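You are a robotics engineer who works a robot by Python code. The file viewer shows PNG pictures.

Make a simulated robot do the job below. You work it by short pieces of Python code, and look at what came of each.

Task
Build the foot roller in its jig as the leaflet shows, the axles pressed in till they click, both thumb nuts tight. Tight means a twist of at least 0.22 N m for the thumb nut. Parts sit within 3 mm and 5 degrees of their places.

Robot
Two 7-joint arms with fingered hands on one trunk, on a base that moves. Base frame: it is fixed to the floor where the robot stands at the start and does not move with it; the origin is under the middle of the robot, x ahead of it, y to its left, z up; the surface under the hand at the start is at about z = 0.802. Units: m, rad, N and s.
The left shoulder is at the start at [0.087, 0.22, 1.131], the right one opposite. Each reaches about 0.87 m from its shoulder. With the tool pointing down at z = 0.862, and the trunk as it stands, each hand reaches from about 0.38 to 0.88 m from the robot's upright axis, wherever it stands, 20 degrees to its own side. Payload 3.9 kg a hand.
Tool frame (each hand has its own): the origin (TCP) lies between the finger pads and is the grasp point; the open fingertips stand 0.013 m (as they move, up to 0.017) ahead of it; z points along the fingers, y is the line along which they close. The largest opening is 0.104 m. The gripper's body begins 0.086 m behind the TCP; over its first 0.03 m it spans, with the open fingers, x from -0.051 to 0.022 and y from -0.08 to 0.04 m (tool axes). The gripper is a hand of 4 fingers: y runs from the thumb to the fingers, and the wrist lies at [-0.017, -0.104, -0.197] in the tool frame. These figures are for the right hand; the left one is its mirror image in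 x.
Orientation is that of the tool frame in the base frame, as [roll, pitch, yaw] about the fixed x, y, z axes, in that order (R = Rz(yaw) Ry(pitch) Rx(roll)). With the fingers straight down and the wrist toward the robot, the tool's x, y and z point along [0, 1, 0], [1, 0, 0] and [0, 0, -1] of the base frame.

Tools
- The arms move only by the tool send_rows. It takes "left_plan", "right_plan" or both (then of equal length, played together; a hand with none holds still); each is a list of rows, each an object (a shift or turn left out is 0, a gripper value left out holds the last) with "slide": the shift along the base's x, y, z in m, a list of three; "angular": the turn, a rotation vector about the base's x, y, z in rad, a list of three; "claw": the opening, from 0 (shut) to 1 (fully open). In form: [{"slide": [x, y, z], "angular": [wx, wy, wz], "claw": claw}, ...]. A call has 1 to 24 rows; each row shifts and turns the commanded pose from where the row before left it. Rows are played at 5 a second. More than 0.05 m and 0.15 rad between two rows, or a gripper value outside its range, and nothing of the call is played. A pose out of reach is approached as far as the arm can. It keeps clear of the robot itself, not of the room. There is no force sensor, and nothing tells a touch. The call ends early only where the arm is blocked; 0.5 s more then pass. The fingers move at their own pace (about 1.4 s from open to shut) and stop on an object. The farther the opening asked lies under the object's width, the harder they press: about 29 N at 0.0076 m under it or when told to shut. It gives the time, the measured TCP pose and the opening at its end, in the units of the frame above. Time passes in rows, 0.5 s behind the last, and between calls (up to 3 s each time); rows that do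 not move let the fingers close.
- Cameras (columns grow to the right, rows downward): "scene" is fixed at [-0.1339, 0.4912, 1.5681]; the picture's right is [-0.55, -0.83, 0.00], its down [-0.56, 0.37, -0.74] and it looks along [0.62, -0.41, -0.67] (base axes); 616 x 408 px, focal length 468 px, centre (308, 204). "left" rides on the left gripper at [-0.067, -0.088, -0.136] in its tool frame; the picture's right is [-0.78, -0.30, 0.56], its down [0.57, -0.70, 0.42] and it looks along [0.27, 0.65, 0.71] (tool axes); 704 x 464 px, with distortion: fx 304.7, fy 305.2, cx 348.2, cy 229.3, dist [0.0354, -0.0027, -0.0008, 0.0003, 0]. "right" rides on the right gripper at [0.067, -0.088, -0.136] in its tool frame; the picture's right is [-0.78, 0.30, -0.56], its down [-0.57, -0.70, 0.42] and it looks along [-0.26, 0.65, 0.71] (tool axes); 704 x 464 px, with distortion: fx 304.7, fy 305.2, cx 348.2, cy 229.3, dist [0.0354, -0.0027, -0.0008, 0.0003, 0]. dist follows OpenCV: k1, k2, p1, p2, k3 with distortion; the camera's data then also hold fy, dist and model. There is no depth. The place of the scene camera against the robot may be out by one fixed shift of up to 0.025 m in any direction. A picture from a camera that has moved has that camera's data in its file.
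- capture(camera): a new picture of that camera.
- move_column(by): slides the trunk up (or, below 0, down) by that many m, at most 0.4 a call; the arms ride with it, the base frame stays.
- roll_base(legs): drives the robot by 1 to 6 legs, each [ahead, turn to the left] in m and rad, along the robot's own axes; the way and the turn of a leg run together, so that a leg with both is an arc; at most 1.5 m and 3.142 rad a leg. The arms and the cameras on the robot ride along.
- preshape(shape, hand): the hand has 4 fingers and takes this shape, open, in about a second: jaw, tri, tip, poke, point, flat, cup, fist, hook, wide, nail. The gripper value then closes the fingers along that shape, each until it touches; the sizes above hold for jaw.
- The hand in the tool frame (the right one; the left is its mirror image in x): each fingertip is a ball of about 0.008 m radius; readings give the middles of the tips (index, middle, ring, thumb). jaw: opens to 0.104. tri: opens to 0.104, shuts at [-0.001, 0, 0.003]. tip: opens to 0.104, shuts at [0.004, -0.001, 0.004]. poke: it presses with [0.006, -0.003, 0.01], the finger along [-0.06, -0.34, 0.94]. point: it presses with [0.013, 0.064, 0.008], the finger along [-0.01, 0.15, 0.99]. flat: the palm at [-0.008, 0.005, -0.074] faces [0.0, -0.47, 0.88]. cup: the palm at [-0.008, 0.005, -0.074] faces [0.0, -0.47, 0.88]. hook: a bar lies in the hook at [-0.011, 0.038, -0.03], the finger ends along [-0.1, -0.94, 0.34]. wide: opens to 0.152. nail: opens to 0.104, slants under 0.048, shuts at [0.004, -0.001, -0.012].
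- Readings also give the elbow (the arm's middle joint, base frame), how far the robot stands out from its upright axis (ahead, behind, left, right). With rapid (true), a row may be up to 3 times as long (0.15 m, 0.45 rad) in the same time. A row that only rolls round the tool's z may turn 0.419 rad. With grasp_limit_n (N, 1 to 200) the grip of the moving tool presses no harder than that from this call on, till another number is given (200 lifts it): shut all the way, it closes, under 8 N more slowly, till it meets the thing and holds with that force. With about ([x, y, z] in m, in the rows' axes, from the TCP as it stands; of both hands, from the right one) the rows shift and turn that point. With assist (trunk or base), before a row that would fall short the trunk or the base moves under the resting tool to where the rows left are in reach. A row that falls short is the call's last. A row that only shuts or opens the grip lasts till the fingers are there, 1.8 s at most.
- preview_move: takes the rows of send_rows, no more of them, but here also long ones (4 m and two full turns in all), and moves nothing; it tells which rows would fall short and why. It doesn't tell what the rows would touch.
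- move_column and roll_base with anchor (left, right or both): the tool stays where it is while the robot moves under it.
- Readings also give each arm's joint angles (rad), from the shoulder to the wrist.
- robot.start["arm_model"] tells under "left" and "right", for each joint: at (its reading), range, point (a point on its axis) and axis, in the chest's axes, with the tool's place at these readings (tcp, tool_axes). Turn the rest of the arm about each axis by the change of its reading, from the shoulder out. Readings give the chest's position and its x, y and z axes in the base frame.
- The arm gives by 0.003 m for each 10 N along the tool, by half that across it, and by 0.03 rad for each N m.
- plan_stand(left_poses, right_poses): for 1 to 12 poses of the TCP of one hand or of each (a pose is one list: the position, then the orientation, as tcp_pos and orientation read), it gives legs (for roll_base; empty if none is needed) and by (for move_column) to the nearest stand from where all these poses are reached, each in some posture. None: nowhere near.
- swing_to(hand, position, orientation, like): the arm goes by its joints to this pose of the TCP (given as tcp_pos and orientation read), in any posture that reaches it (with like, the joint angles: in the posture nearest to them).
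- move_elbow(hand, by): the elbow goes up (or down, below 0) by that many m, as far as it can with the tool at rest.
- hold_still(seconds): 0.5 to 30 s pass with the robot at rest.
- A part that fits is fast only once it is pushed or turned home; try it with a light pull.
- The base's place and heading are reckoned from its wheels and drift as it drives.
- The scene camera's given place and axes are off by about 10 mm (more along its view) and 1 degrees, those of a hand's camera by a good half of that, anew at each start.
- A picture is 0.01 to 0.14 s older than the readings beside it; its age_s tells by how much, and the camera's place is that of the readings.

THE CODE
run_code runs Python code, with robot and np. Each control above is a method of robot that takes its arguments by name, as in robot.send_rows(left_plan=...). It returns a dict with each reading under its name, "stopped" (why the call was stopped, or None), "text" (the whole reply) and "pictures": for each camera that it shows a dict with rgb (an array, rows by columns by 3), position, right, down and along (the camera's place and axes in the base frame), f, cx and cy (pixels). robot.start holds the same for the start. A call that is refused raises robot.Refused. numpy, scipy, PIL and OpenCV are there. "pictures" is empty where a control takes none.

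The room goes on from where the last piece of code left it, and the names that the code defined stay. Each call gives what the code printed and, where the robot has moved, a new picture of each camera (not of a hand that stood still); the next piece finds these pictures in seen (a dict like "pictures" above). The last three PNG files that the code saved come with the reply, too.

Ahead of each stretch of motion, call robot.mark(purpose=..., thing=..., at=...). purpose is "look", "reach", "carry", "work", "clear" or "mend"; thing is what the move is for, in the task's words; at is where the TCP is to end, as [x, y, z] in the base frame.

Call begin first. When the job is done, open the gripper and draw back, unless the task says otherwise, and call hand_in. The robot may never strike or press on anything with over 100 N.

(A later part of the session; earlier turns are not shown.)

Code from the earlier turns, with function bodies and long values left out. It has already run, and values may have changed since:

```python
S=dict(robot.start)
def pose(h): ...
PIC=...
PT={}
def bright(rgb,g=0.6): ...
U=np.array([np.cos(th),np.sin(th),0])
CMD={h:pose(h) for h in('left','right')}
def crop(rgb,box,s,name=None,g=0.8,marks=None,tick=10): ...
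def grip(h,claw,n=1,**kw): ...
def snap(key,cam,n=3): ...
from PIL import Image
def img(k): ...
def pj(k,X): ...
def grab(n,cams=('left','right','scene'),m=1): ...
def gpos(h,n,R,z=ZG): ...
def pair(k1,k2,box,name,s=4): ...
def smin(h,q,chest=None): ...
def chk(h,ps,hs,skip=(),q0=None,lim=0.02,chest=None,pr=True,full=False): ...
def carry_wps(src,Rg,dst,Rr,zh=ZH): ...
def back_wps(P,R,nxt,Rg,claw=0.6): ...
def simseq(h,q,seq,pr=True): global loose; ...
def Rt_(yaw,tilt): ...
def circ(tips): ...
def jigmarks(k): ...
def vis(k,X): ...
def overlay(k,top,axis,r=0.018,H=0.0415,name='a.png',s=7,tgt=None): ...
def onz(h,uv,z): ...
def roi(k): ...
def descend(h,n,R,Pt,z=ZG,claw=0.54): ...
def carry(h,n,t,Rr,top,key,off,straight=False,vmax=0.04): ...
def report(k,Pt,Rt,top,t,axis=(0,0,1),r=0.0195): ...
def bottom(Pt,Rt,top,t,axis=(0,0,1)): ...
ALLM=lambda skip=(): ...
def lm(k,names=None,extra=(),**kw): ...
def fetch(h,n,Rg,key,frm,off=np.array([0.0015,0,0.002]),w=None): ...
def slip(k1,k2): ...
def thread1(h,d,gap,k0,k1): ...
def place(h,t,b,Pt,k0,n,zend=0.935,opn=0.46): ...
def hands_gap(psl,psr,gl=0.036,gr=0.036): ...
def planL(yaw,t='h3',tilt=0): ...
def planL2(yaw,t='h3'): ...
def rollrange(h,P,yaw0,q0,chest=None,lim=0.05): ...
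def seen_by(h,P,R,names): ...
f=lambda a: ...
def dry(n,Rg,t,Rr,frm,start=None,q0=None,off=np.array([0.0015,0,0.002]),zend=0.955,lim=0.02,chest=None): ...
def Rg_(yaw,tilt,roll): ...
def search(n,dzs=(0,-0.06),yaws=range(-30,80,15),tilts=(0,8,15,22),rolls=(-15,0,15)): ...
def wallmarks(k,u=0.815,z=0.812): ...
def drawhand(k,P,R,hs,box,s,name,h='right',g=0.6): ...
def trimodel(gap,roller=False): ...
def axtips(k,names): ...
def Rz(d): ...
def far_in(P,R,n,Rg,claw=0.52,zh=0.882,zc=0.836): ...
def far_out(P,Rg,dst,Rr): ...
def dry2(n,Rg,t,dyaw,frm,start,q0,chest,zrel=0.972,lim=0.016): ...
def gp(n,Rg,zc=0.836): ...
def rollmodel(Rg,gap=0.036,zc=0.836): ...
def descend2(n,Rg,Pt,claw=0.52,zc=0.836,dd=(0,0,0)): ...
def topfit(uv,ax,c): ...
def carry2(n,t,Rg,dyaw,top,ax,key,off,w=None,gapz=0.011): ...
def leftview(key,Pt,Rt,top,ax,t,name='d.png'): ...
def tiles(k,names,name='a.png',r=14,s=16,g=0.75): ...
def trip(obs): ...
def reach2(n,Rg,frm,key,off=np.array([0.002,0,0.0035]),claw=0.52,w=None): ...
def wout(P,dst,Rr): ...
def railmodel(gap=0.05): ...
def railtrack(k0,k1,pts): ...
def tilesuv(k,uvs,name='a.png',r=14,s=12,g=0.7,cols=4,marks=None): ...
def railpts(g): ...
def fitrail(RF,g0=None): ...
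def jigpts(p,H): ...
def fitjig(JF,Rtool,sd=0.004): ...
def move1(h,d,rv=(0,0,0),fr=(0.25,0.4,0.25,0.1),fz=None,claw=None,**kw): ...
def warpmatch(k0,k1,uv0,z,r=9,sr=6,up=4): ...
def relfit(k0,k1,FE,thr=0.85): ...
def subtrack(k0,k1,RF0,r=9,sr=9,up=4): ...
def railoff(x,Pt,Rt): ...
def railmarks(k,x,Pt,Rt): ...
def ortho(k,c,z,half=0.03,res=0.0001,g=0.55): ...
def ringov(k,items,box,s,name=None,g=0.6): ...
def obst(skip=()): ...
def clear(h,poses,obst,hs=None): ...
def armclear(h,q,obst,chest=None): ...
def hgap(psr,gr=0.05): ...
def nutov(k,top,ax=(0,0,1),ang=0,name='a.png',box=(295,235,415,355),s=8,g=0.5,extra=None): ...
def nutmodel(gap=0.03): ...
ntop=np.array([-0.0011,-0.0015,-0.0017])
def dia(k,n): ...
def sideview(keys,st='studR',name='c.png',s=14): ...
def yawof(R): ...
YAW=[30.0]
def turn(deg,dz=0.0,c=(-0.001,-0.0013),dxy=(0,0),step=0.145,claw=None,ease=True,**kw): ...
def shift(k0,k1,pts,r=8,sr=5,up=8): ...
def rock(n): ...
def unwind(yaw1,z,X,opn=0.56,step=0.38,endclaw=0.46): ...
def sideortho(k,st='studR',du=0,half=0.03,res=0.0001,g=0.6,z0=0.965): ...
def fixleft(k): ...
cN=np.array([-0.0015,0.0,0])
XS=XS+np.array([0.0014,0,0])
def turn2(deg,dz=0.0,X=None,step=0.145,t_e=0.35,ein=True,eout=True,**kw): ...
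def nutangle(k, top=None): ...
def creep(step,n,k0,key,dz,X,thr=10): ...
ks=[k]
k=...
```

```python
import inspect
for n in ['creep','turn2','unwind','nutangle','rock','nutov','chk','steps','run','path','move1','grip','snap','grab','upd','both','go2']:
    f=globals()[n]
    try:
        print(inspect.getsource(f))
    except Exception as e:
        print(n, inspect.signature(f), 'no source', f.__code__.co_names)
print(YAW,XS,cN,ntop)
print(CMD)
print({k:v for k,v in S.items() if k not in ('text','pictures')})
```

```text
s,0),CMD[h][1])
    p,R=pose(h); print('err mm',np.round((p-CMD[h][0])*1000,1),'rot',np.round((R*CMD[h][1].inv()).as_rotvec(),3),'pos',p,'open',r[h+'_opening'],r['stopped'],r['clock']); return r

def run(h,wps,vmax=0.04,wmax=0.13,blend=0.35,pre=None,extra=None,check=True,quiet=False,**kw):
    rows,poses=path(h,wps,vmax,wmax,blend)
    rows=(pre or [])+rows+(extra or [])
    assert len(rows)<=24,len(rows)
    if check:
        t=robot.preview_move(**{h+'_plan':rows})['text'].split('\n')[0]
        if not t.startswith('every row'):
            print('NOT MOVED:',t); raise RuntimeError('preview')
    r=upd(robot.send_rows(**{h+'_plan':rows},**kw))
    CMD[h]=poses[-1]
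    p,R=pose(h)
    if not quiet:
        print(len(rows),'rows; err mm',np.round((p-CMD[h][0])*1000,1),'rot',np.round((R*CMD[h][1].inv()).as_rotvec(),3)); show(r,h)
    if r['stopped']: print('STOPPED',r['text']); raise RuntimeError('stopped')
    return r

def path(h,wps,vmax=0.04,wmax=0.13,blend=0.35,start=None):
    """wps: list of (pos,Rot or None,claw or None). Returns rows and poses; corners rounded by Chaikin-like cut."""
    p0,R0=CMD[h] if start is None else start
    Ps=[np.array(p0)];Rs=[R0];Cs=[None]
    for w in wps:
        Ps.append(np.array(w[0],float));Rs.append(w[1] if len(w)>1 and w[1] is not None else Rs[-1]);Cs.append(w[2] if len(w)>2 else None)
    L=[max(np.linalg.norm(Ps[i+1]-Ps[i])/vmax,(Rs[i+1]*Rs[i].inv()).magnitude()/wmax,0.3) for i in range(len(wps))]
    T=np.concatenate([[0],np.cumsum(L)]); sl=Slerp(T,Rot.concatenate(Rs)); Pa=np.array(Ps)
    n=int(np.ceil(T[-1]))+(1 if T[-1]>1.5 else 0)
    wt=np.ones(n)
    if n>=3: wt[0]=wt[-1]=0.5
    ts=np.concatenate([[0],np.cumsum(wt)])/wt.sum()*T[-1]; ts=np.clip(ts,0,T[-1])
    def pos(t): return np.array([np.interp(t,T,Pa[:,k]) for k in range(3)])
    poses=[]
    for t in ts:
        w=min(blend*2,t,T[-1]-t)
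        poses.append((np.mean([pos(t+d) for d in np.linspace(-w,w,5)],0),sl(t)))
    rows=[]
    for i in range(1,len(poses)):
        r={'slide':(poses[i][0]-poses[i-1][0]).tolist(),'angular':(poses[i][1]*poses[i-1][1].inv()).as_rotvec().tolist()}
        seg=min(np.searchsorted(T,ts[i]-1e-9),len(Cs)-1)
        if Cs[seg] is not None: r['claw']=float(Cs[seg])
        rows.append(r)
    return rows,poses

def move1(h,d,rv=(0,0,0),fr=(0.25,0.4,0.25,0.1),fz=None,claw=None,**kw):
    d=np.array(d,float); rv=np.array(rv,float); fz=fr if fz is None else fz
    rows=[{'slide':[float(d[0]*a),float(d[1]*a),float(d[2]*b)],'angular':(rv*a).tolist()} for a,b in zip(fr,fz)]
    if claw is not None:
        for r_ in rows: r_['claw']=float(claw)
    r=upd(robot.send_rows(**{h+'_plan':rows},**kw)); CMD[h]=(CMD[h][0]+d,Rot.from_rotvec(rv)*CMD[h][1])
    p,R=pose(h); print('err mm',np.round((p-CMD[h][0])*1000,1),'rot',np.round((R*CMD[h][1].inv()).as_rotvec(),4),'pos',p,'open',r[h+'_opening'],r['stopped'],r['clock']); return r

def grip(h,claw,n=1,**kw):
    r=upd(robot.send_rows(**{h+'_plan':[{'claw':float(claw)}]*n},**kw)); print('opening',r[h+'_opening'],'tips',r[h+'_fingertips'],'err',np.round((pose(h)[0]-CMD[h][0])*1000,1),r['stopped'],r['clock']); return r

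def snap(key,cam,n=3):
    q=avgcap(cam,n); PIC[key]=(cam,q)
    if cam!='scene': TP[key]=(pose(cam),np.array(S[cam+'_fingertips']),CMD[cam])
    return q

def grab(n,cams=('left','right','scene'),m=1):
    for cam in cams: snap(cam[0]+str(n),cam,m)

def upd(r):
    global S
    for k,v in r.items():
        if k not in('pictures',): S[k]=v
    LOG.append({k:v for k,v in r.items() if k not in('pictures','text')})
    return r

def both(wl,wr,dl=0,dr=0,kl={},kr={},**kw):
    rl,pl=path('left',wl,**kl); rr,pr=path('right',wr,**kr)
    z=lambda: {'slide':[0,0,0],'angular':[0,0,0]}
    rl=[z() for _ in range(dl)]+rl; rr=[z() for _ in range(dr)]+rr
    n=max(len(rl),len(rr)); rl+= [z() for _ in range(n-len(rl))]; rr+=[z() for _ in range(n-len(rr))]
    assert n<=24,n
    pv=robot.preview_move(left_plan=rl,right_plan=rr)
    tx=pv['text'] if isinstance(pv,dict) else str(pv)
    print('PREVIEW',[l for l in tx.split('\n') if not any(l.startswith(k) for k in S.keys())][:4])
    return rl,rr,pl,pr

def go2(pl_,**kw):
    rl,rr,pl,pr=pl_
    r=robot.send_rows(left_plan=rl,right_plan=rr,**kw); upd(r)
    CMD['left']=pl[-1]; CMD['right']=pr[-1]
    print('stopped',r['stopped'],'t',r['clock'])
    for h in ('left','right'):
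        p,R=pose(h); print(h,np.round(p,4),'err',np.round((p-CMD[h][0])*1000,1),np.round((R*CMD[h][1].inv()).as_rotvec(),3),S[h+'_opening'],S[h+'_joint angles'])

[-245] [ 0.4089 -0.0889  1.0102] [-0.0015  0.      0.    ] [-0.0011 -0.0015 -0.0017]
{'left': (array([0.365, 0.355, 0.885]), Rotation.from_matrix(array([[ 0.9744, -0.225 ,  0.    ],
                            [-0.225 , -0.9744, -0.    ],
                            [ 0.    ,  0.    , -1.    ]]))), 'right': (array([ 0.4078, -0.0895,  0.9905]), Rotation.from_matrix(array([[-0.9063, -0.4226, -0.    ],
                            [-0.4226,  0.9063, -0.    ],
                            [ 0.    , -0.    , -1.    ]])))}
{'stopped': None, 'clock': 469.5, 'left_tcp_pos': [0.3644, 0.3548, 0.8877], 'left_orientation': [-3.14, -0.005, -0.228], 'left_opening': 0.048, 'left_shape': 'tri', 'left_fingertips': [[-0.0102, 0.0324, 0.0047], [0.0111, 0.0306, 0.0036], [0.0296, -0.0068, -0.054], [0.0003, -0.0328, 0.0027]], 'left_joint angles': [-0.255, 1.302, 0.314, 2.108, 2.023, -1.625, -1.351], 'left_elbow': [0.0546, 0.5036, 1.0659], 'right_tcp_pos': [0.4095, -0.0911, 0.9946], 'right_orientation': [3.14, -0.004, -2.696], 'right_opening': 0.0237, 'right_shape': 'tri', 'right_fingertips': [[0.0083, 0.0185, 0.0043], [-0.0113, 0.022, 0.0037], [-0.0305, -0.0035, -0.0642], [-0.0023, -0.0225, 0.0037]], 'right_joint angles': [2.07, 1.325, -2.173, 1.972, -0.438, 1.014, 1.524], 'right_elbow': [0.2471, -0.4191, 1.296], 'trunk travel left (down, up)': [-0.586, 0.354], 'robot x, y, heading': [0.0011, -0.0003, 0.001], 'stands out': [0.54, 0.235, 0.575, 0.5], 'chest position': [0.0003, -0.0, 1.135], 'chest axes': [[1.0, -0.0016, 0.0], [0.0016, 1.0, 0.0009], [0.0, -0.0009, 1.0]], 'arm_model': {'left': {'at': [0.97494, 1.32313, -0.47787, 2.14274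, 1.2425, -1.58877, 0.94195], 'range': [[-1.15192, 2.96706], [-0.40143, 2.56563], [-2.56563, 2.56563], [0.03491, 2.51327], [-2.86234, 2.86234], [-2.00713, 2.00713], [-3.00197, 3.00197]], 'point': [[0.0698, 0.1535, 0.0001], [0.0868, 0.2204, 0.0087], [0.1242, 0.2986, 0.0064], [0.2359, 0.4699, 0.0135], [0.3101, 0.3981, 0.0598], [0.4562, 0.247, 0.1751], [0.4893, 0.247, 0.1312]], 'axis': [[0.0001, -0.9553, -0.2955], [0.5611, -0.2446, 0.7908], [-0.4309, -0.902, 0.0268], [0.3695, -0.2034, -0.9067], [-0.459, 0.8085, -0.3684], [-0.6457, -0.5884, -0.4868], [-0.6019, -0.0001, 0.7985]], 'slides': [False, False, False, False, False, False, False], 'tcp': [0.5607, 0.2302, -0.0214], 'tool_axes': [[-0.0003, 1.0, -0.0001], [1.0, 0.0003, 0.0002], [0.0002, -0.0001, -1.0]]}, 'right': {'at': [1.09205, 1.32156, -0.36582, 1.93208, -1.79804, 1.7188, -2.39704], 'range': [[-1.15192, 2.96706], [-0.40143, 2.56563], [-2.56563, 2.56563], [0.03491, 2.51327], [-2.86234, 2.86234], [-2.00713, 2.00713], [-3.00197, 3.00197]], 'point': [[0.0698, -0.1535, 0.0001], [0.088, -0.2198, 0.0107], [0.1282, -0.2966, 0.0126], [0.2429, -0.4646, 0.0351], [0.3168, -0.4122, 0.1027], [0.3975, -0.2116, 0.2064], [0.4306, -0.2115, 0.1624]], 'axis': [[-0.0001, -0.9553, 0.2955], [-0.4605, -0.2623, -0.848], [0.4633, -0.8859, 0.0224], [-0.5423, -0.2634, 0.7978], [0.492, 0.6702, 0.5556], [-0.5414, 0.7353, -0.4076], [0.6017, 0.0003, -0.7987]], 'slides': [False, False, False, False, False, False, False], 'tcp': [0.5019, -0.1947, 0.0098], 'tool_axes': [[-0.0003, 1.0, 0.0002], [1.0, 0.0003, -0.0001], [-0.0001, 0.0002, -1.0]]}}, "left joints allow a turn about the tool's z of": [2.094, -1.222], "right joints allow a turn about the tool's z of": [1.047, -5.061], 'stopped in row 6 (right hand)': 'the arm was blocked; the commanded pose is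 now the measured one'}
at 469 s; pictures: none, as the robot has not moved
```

```python
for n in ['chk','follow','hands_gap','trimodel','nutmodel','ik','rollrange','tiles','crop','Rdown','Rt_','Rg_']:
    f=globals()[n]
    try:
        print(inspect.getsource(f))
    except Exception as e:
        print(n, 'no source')
print(list(PIC.keys())[-6:])
from PIL import Image
Image.fromarray(PIC['r142'][1]['rgb'].astype(np.uint8)).save('a.png')
```

```text
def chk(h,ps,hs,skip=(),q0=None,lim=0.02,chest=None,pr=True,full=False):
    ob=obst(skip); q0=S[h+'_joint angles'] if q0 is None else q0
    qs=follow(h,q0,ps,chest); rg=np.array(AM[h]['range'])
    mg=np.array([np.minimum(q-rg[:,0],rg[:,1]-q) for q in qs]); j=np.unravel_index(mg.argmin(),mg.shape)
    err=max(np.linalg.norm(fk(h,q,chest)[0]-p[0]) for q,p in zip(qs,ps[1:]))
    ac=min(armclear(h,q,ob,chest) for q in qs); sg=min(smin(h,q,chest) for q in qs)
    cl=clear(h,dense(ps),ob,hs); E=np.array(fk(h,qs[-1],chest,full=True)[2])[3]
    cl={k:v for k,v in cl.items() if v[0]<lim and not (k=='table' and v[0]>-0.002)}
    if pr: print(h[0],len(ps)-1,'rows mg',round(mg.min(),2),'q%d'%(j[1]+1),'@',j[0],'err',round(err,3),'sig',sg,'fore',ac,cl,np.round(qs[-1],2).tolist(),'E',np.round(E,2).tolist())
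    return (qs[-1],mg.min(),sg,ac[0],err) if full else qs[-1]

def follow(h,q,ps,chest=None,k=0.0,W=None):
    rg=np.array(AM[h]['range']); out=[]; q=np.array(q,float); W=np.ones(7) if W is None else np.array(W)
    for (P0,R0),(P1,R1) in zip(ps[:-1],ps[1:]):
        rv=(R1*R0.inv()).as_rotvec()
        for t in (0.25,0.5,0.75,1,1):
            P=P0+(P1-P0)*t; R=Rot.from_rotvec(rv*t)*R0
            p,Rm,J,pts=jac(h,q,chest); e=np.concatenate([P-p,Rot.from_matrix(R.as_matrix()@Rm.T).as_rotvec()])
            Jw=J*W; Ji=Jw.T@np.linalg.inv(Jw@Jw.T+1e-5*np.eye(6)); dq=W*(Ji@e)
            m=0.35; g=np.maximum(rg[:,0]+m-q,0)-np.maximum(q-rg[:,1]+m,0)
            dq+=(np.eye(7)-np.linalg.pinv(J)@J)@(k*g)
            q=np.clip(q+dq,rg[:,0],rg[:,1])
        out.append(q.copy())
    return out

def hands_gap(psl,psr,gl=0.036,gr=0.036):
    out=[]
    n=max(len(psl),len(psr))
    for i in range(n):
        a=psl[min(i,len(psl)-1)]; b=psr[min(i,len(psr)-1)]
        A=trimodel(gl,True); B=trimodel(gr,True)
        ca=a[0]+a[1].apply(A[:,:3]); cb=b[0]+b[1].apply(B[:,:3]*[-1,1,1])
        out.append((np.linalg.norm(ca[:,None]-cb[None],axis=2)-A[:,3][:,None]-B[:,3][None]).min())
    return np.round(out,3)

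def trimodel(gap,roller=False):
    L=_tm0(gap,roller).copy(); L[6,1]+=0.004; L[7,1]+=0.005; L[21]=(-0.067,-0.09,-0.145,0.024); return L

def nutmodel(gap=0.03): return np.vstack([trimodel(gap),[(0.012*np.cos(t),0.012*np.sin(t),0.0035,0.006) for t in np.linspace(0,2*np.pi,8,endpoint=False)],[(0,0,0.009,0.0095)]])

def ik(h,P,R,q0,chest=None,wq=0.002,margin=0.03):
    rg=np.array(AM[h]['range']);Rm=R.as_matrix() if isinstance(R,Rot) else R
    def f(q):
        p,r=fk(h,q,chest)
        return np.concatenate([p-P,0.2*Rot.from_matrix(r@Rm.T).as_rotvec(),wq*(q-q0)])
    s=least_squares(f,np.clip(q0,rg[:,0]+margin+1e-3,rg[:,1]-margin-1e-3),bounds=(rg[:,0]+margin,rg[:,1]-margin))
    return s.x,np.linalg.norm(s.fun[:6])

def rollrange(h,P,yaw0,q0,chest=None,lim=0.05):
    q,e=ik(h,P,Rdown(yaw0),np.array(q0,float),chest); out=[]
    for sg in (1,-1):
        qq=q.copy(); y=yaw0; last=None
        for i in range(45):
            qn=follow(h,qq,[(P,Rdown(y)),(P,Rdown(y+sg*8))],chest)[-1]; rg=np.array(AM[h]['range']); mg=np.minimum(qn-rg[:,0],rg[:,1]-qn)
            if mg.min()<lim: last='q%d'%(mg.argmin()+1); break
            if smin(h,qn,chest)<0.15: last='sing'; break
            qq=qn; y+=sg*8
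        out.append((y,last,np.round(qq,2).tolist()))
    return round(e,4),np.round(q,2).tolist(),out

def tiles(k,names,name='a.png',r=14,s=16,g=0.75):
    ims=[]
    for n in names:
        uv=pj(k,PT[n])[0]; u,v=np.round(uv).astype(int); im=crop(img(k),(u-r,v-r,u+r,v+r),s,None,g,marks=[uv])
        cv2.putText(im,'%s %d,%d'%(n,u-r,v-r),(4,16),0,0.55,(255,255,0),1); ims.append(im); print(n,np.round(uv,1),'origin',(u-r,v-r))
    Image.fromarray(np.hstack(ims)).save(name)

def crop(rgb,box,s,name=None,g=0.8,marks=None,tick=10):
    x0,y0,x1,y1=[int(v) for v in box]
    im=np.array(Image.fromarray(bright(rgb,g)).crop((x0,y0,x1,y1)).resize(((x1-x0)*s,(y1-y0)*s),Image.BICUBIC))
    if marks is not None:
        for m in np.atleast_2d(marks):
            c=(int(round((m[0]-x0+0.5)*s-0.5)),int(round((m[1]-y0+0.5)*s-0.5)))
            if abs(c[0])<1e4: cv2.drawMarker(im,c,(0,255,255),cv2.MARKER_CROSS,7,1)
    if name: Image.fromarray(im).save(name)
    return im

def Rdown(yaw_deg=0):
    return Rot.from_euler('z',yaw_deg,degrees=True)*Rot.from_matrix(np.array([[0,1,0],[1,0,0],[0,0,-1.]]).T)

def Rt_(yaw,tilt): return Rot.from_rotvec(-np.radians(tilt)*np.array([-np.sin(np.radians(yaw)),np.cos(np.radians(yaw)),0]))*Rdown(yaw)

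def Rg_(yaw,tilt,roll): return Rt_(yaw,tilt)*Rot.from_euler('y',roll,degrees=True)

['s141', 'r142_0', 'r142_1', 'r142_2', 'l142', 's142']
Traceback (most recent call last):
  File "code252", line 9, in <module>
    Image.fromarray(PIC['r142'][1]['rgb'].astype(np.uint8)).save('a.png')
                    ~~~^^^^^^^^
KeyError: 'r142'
at 469 s; pictures: none, as the robot has not moved
```

```python
robot.mark(purpose='work',thing='right thumb nut',at=[0.41,-0.09,0.994])
print(nutangle('r142_2'))
k,d=creep(-15,1,'r142_2',143,0.0,XS)
grab(143,('left','scene'),2); rock(143)
a=crop(img('r142_2'),(285,215,425,365),5,None,0.5); b=crop(img(k),(285,215,425,365),5,None,0.5)
Image.fromarray(np.hstack([a,b])).save('a.png')
```

```text
(-6, array([-1.1, -3.6, -1.7]))
yaw -260 2 rows 0.8 s err [ 1.  -0.9  4.6] rot [ 0.0067  0.0002 -0.0019] z 0.9951 open 0.0245 q [2.089, 1.424, -2.19, 2.066, -0.51, 0.852, 1.77] None
   angle (-56, array([-4.8, -2.7, -1.7])) lag 10 windup -0.0019 [[0.0084, 0.0149, 0.0028], [-0.0113, 0.022, 0.0037], [-0.0305, -0.0035, -0.0642], [0.0038, -0.0185, 0.0025]]
rail shift mm U,V (scene) [ 5.7 -0.5] [0.98, 0.97] U (left) 4.7 0.87
at 470 s; pictures: scene, right, a.png
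```

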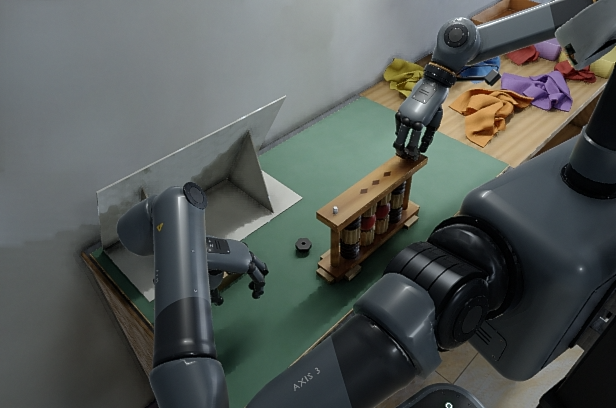

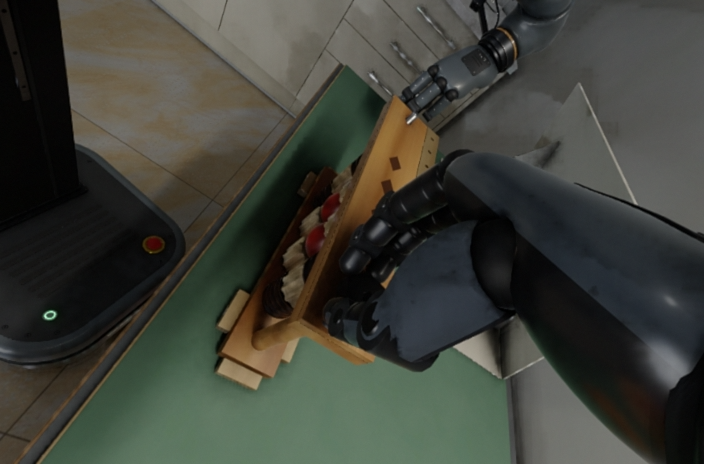

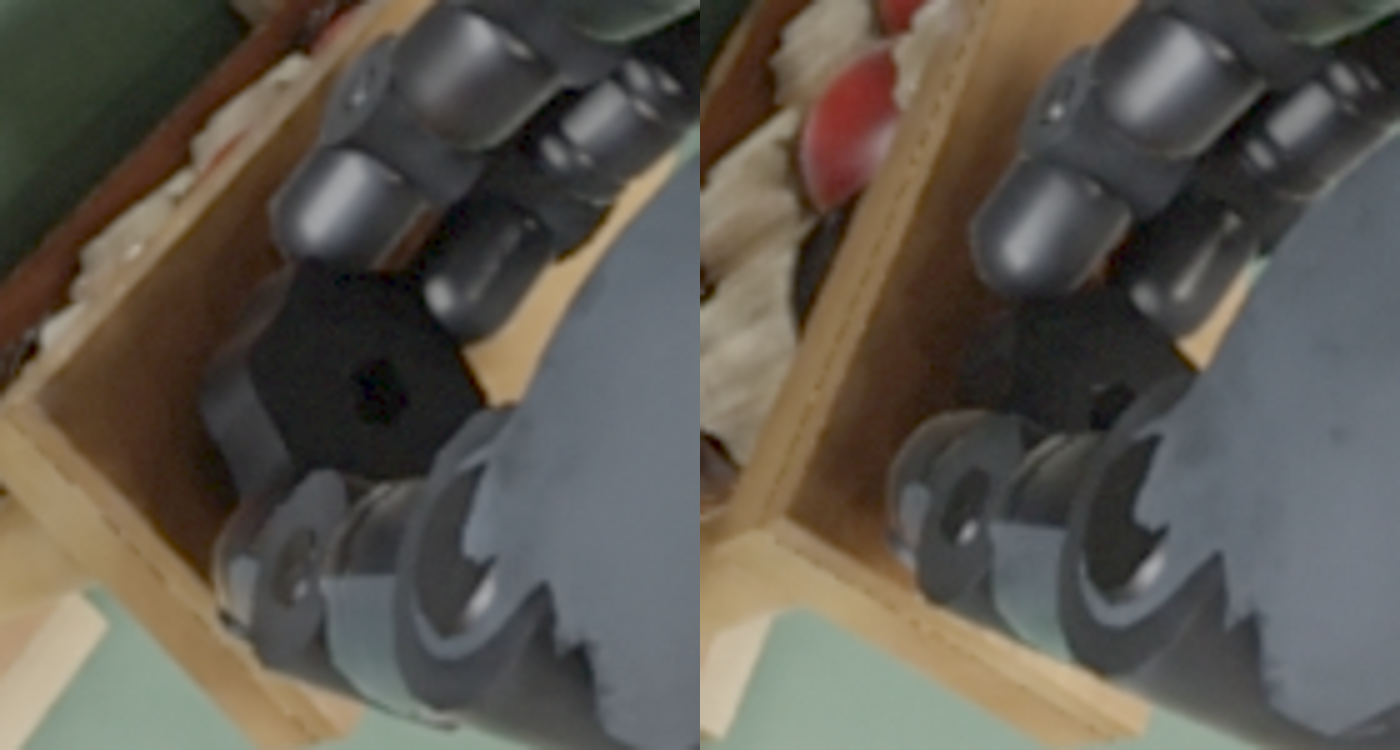

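```python
robot.mark(purpose='work',thing='right thumb nut',at=[0.41,-0.09,0.994])
grip('right',0.5)
grab(144,m=2); rock(144); print(nutangle('r144'))
p,R=pose('right'); print((R*CMD['right'][1].inv()).as_rotvec())
b=crop(img('r144'),(265,195,445,385),5,None,0.5)
Image.fromarray(b).save('a.png')
```

```text
opening 0.053 tips [[0.0101, 0.0342, 0.0045], [-0.0112, 0.034, 0.0036], [-0.0302, -0.0066, -0.0552], [-0.0007, -0.0347, 0.0032]] err [0.7 0.4 3.7] None 471.7
rail shift mm U,V (scene) [1.1 0. ] [0.99, 0.98] U (left) 0.8 0.98
(-48, array([-1. , -4.5, -1.7]))
[ 0.005  -0.0022 -0.0019]
at 472 s; pictures: scene, right, a.png
```

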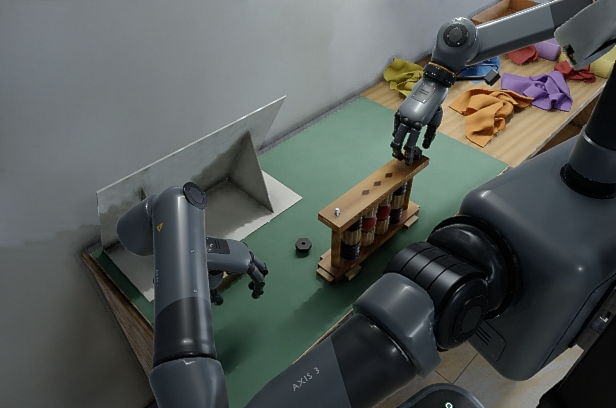

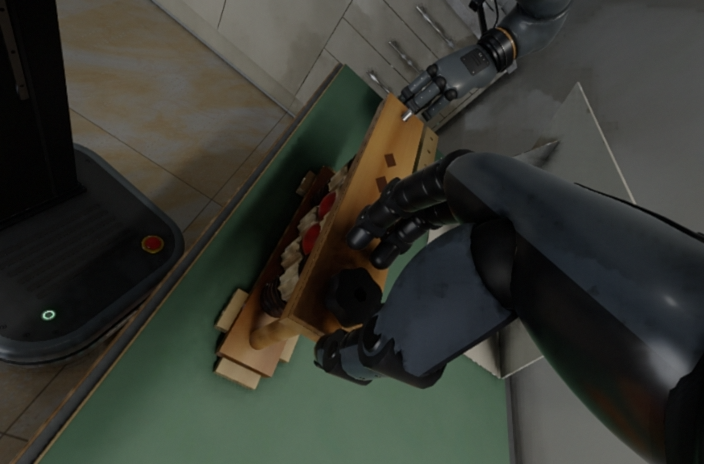

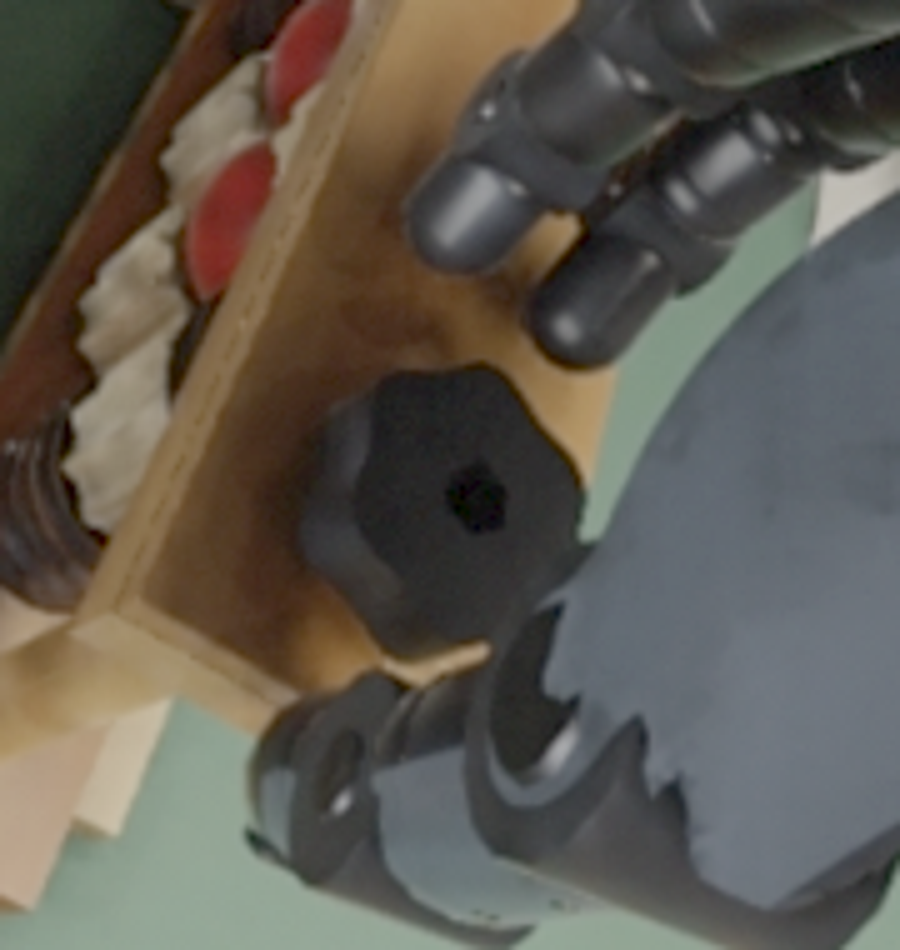

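```python
robot.mark(purpose='work',thing='right thumb nut',at=[0.409,-0.091,0.994])
XS2=XS+np.array([0.0003,-0.0012,0])
turn2(46,dz=0.0,X=XS2,step=0.3,t_e=1.0)
snap('r145','right',2); print(nutangle('r145'))
grip('right',0.0,grasp_limit_n=26)
grab(146,m=2); rock(146); print(nutangle('r146'))
p,R=pose('right'); print((R*CMD['right'][1].inv()).as_rotvec())
a=crop(img('r145'),(285,215,425,365),5,None,0.5); b=crop(img('r146'),(285,215,425,365),5,None,0.5)
Image.fromarray(np.hstack([a,b])).save('a.png')
```

```text
yaw -214 4 rows 1.4 s err [ 1.6 -1.5  4.8] rot [0.0001 0.0019 0.0042] z 0.9953 open 0.0522 q [1.979, 1.148, -2.046, 1.789, -0.473, 1.346, 1.157] None
(-36, array([-0.2, -5.1, -1.7]))
opening 0.0248 tips [[0.0086, 0.0172, 0.0043], [-0.011, 0.0195, 0.0042], [-0.03, -0.0072, -0.0564], [0.0009, -0.0227, 0.0025]] err [ 1.3 -1.7  4.5] None 474.6
rail shift mm U,V (scene) [1.2 0.1] [0.98, 0.98] U (left) 0.8 0.97
(-38, array([-1.1, -5.4, -1.7]))
[-0.001   0.0038  0.0002]
at 475 s; pictures: scene, right, a.png
```

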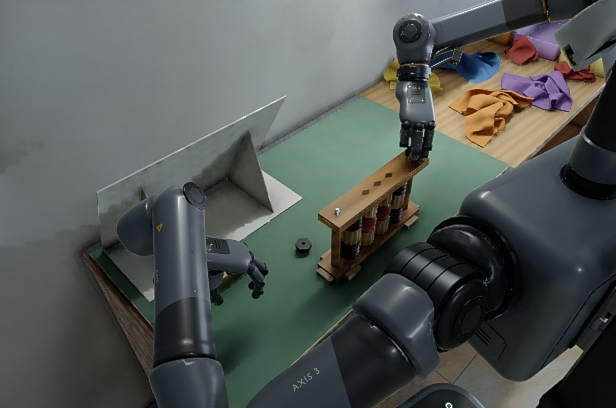

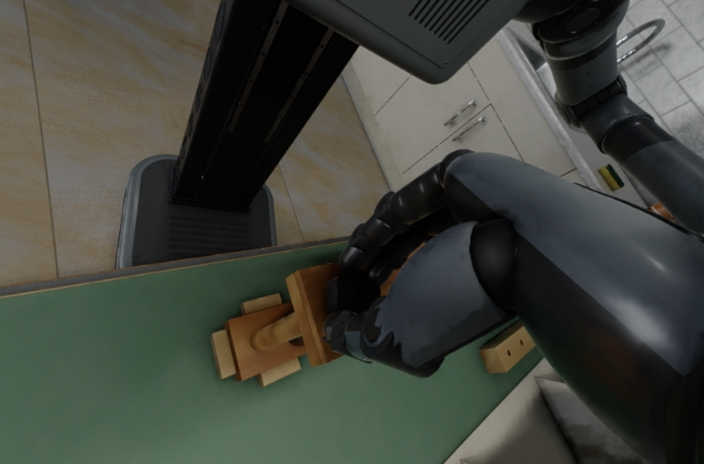

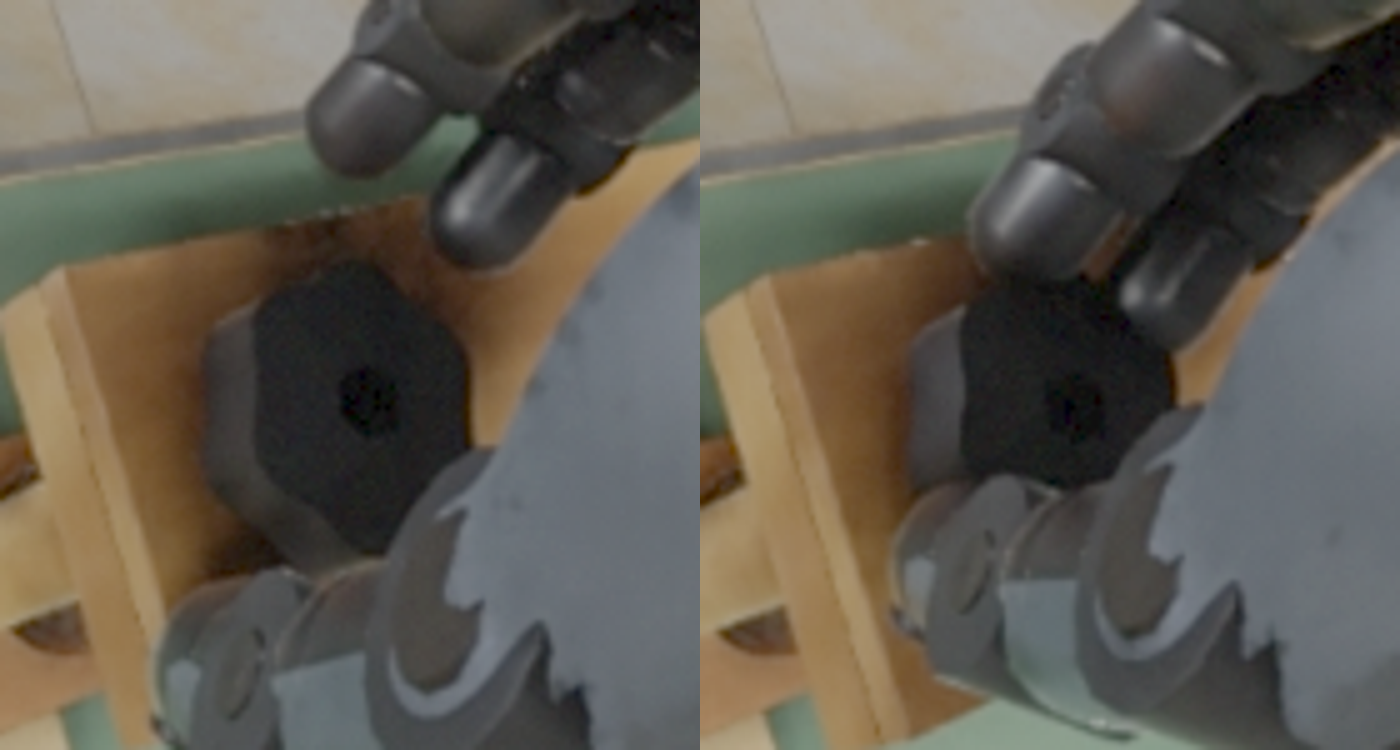

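```python
def twist(deg,key,X,dz=0.0):
    turn2(deg,dz=dz,X=X,t_e=1.0,ein=False,eout=False)
    k='r%d'%key; grab(key,m=2); a=nutangle(k); rz=(pose('right')[1]*CMD['right'][1].inv()).as_rotvec()[2]
    print('   angle',a,'windup',round(rz,4),S['right_fingertips']); rock(key)
    return k
k=twist(-18,147,XS2)
a=crop(img('r146'),(285,215,425,365),5,None,0.5); b=crop(img(k),(285,215,425,365),5,None,0.5)
Image.fromarray(np.hstack([a,b])).save('a.png')
```

```text
yaw -232 3 rows 1.1 s err [ 0.3 -1.6  2.7] rot [0.0028 0.0022 0.0094] z 0.9932 open 0.0197 q [1.993, 1.262, -2.075, 1.887, -0.461, 1.171, 1.375] None
   angle (-12, array([-5.4, -4.3, -1.7])) windup 0.0094 [[0.0076, 0.0138, 0.0034], [-0.011, 0.0195, 0.0042], [-0.0293, -0.0045, -0.0641], [-0.0045, -0.0236, 0.0015]]
rail shift mm U,V (scene) [ 4.6 -0.3] [0.99, 0.99] U (left) 4.0 0.89
at 476 s; pictures: scene, right, a.png
```

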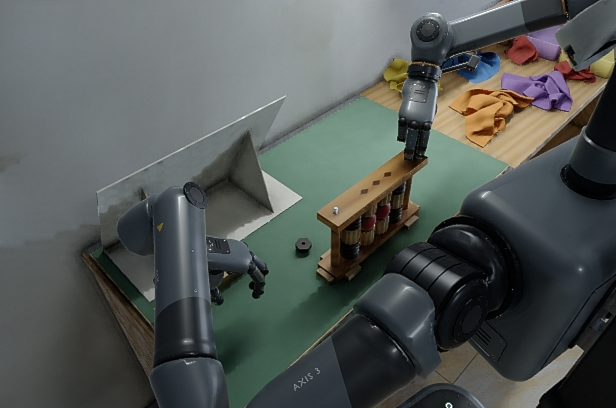

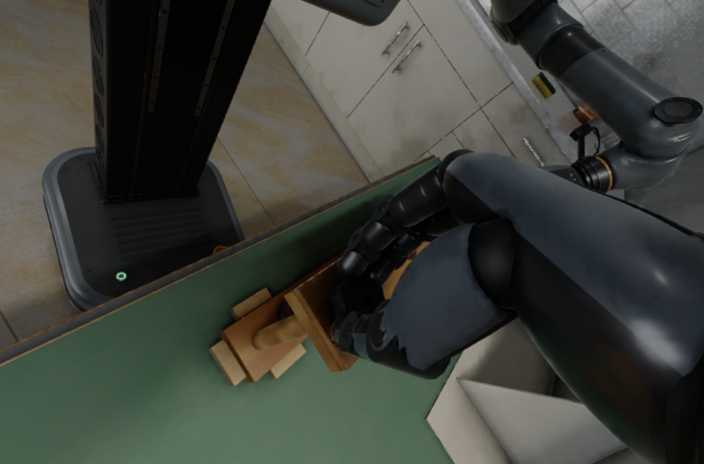

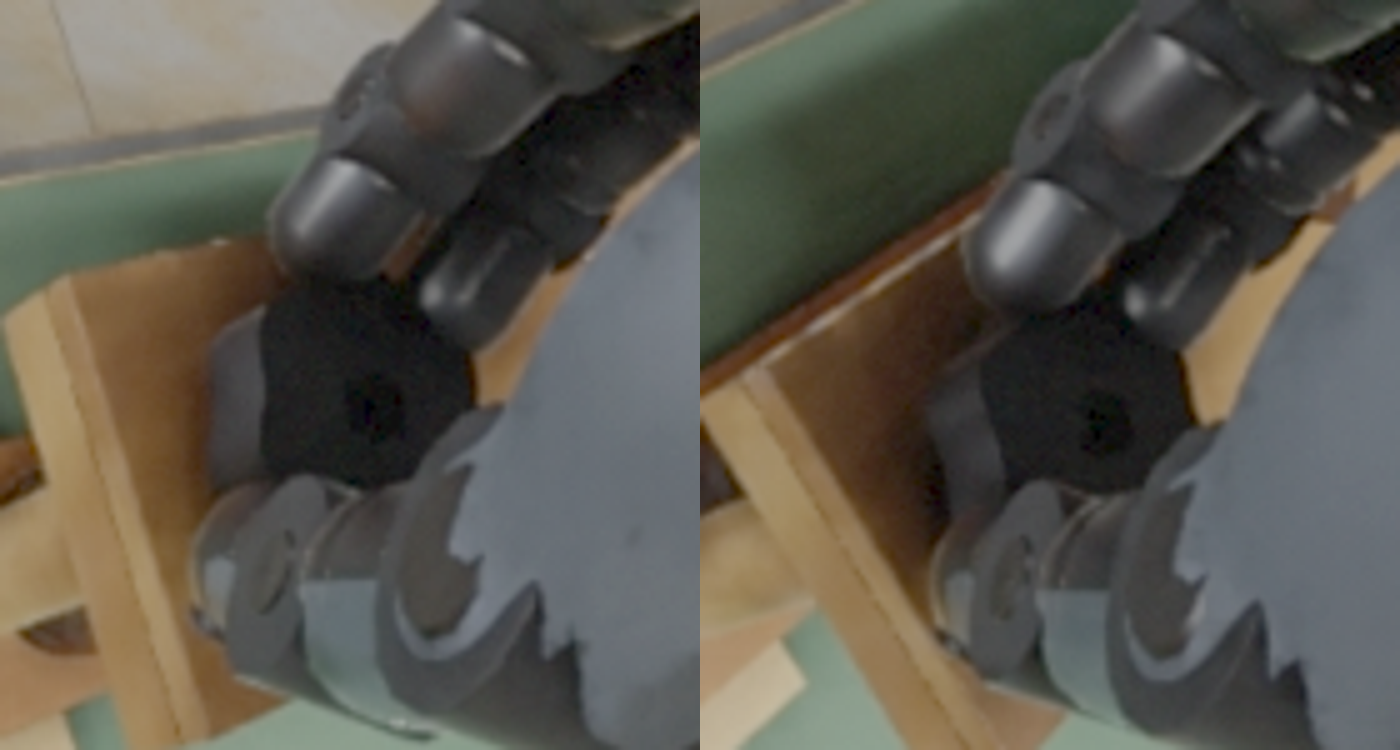

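```python
k=twist(-10,148,XS2-0.004*U)
a=crop(img('r147'),(285,215,425,365),5,None,0.5); b=crop(img(k),(285,215,425,365),5,None,0.5)
Image.fromarray(np.hstack([a,b])).save('a.png')
```

```text
yaw -242 2 rows 0.9 s err [-0.8  2.8  4.6] rot [-0.0013 -0.003   0.0009] z 0.9951 open 0.0146 q [2.016, 1.333, -2.1, 1.969, -0.478, 1.051, 1.525] None
   angle (-26, array([-1.5, -3.9, -1.7])) windup 0.0009 [[0.0067, 0.0067, 0.0022], [-0.011, 0.0135, 0.002], [-0.0293, -0.0045, -0.0641], [0.0071, -0.0033, -0.002]]
rail shift mm U,V (scene) [14. -5.] [0.98, 0.97] U (left) 3.2 0.52
at 477 s; pictures: scene, right, a.png
```

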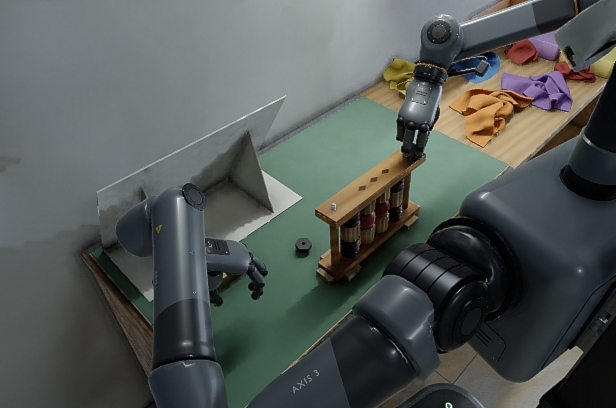

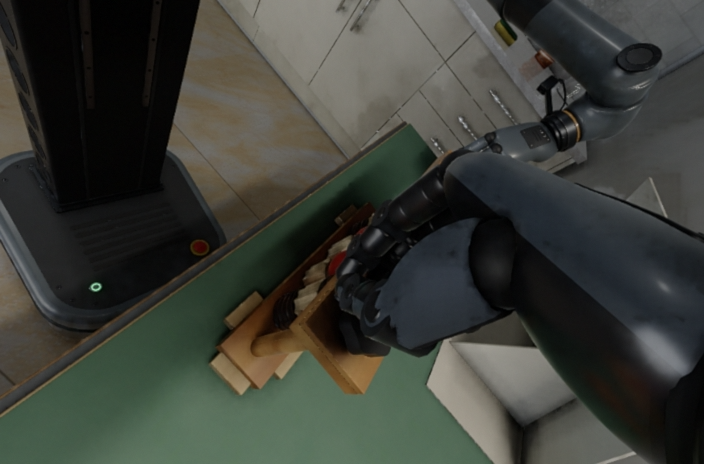

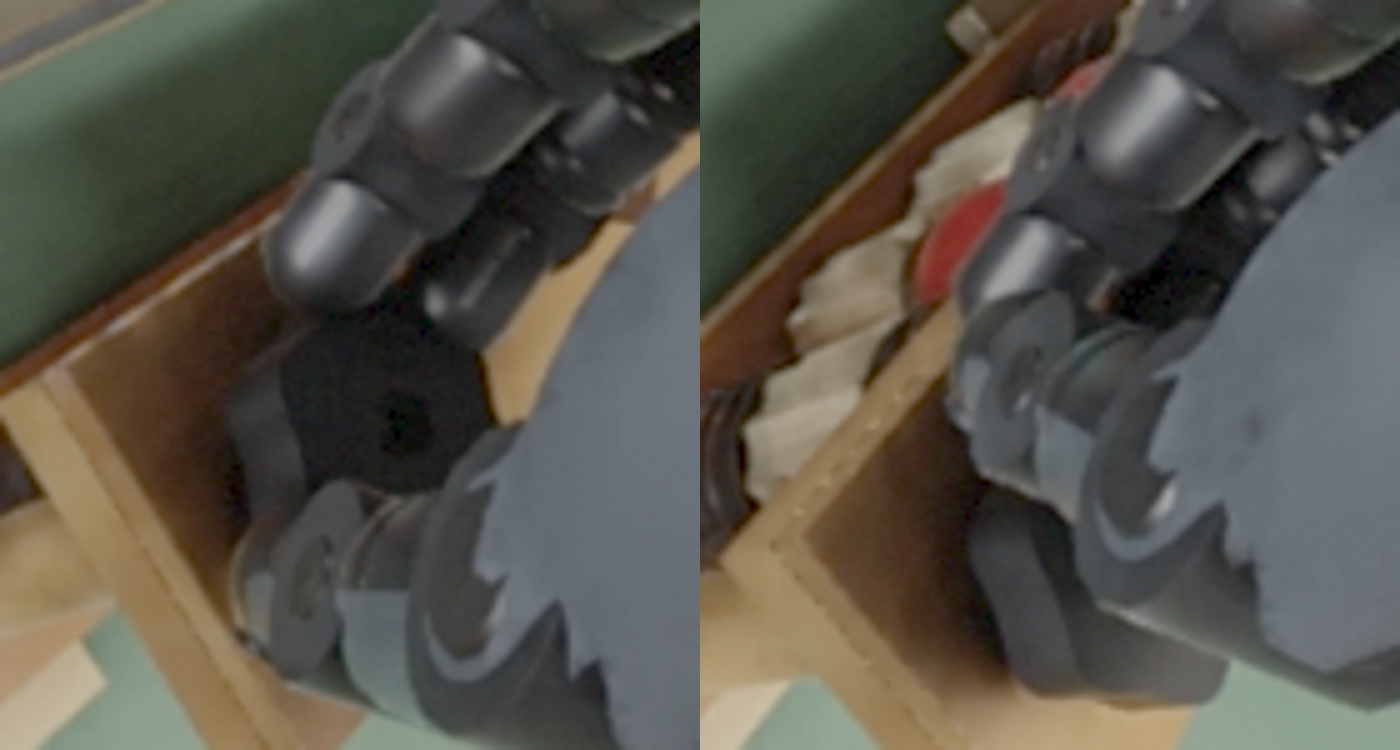

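```python
grab(149,m=3)
a=crop(img('s144'),(300,130,450,300),5,None,0.7); b=crop(img('s149'),(300,130,450,300),5,None,0.7)
Image.fromarray(np.hstack([a,b])).save('a.png')
print(pj('l122',[PT['tFL'],PT['bFL'],PT['bNL'],PT['studR'],PT['bFR']]))
Image.fromarray(np.hstack([bright(img('l144'),0.7),bright(img('l149'),0.7)])).save('b.png')
crop(img('r149'),(190,170,470,420),4,'c.png',0.55)
print(S['right_fingertips'],pose('right'))
```

```text
[[164.0487 115.1399]
 [289.7052 202.9726]
 [316.8959 165.2581]
 [131.8755  64.7751]
 [217.4598 149.6257]]
[[0.0067, 0.0067, 0.0022], [-0.011, 0.0135, 0.002], [-0.0293, -0.0045, -0.0641], [0.0071, -0.0033, -0.002]] (array([ 0.4031, -0.0888,  0.9951]), Rotation.from_matrix(array([[-0.8825, -0.4703,  0.003 ],
                            [-0.4703,  0.8825, -0.0013],
                            [-0.002 , -0.0026, -1.    ]])))
at 477 s; pictures: a.png, b.png, c.png
```

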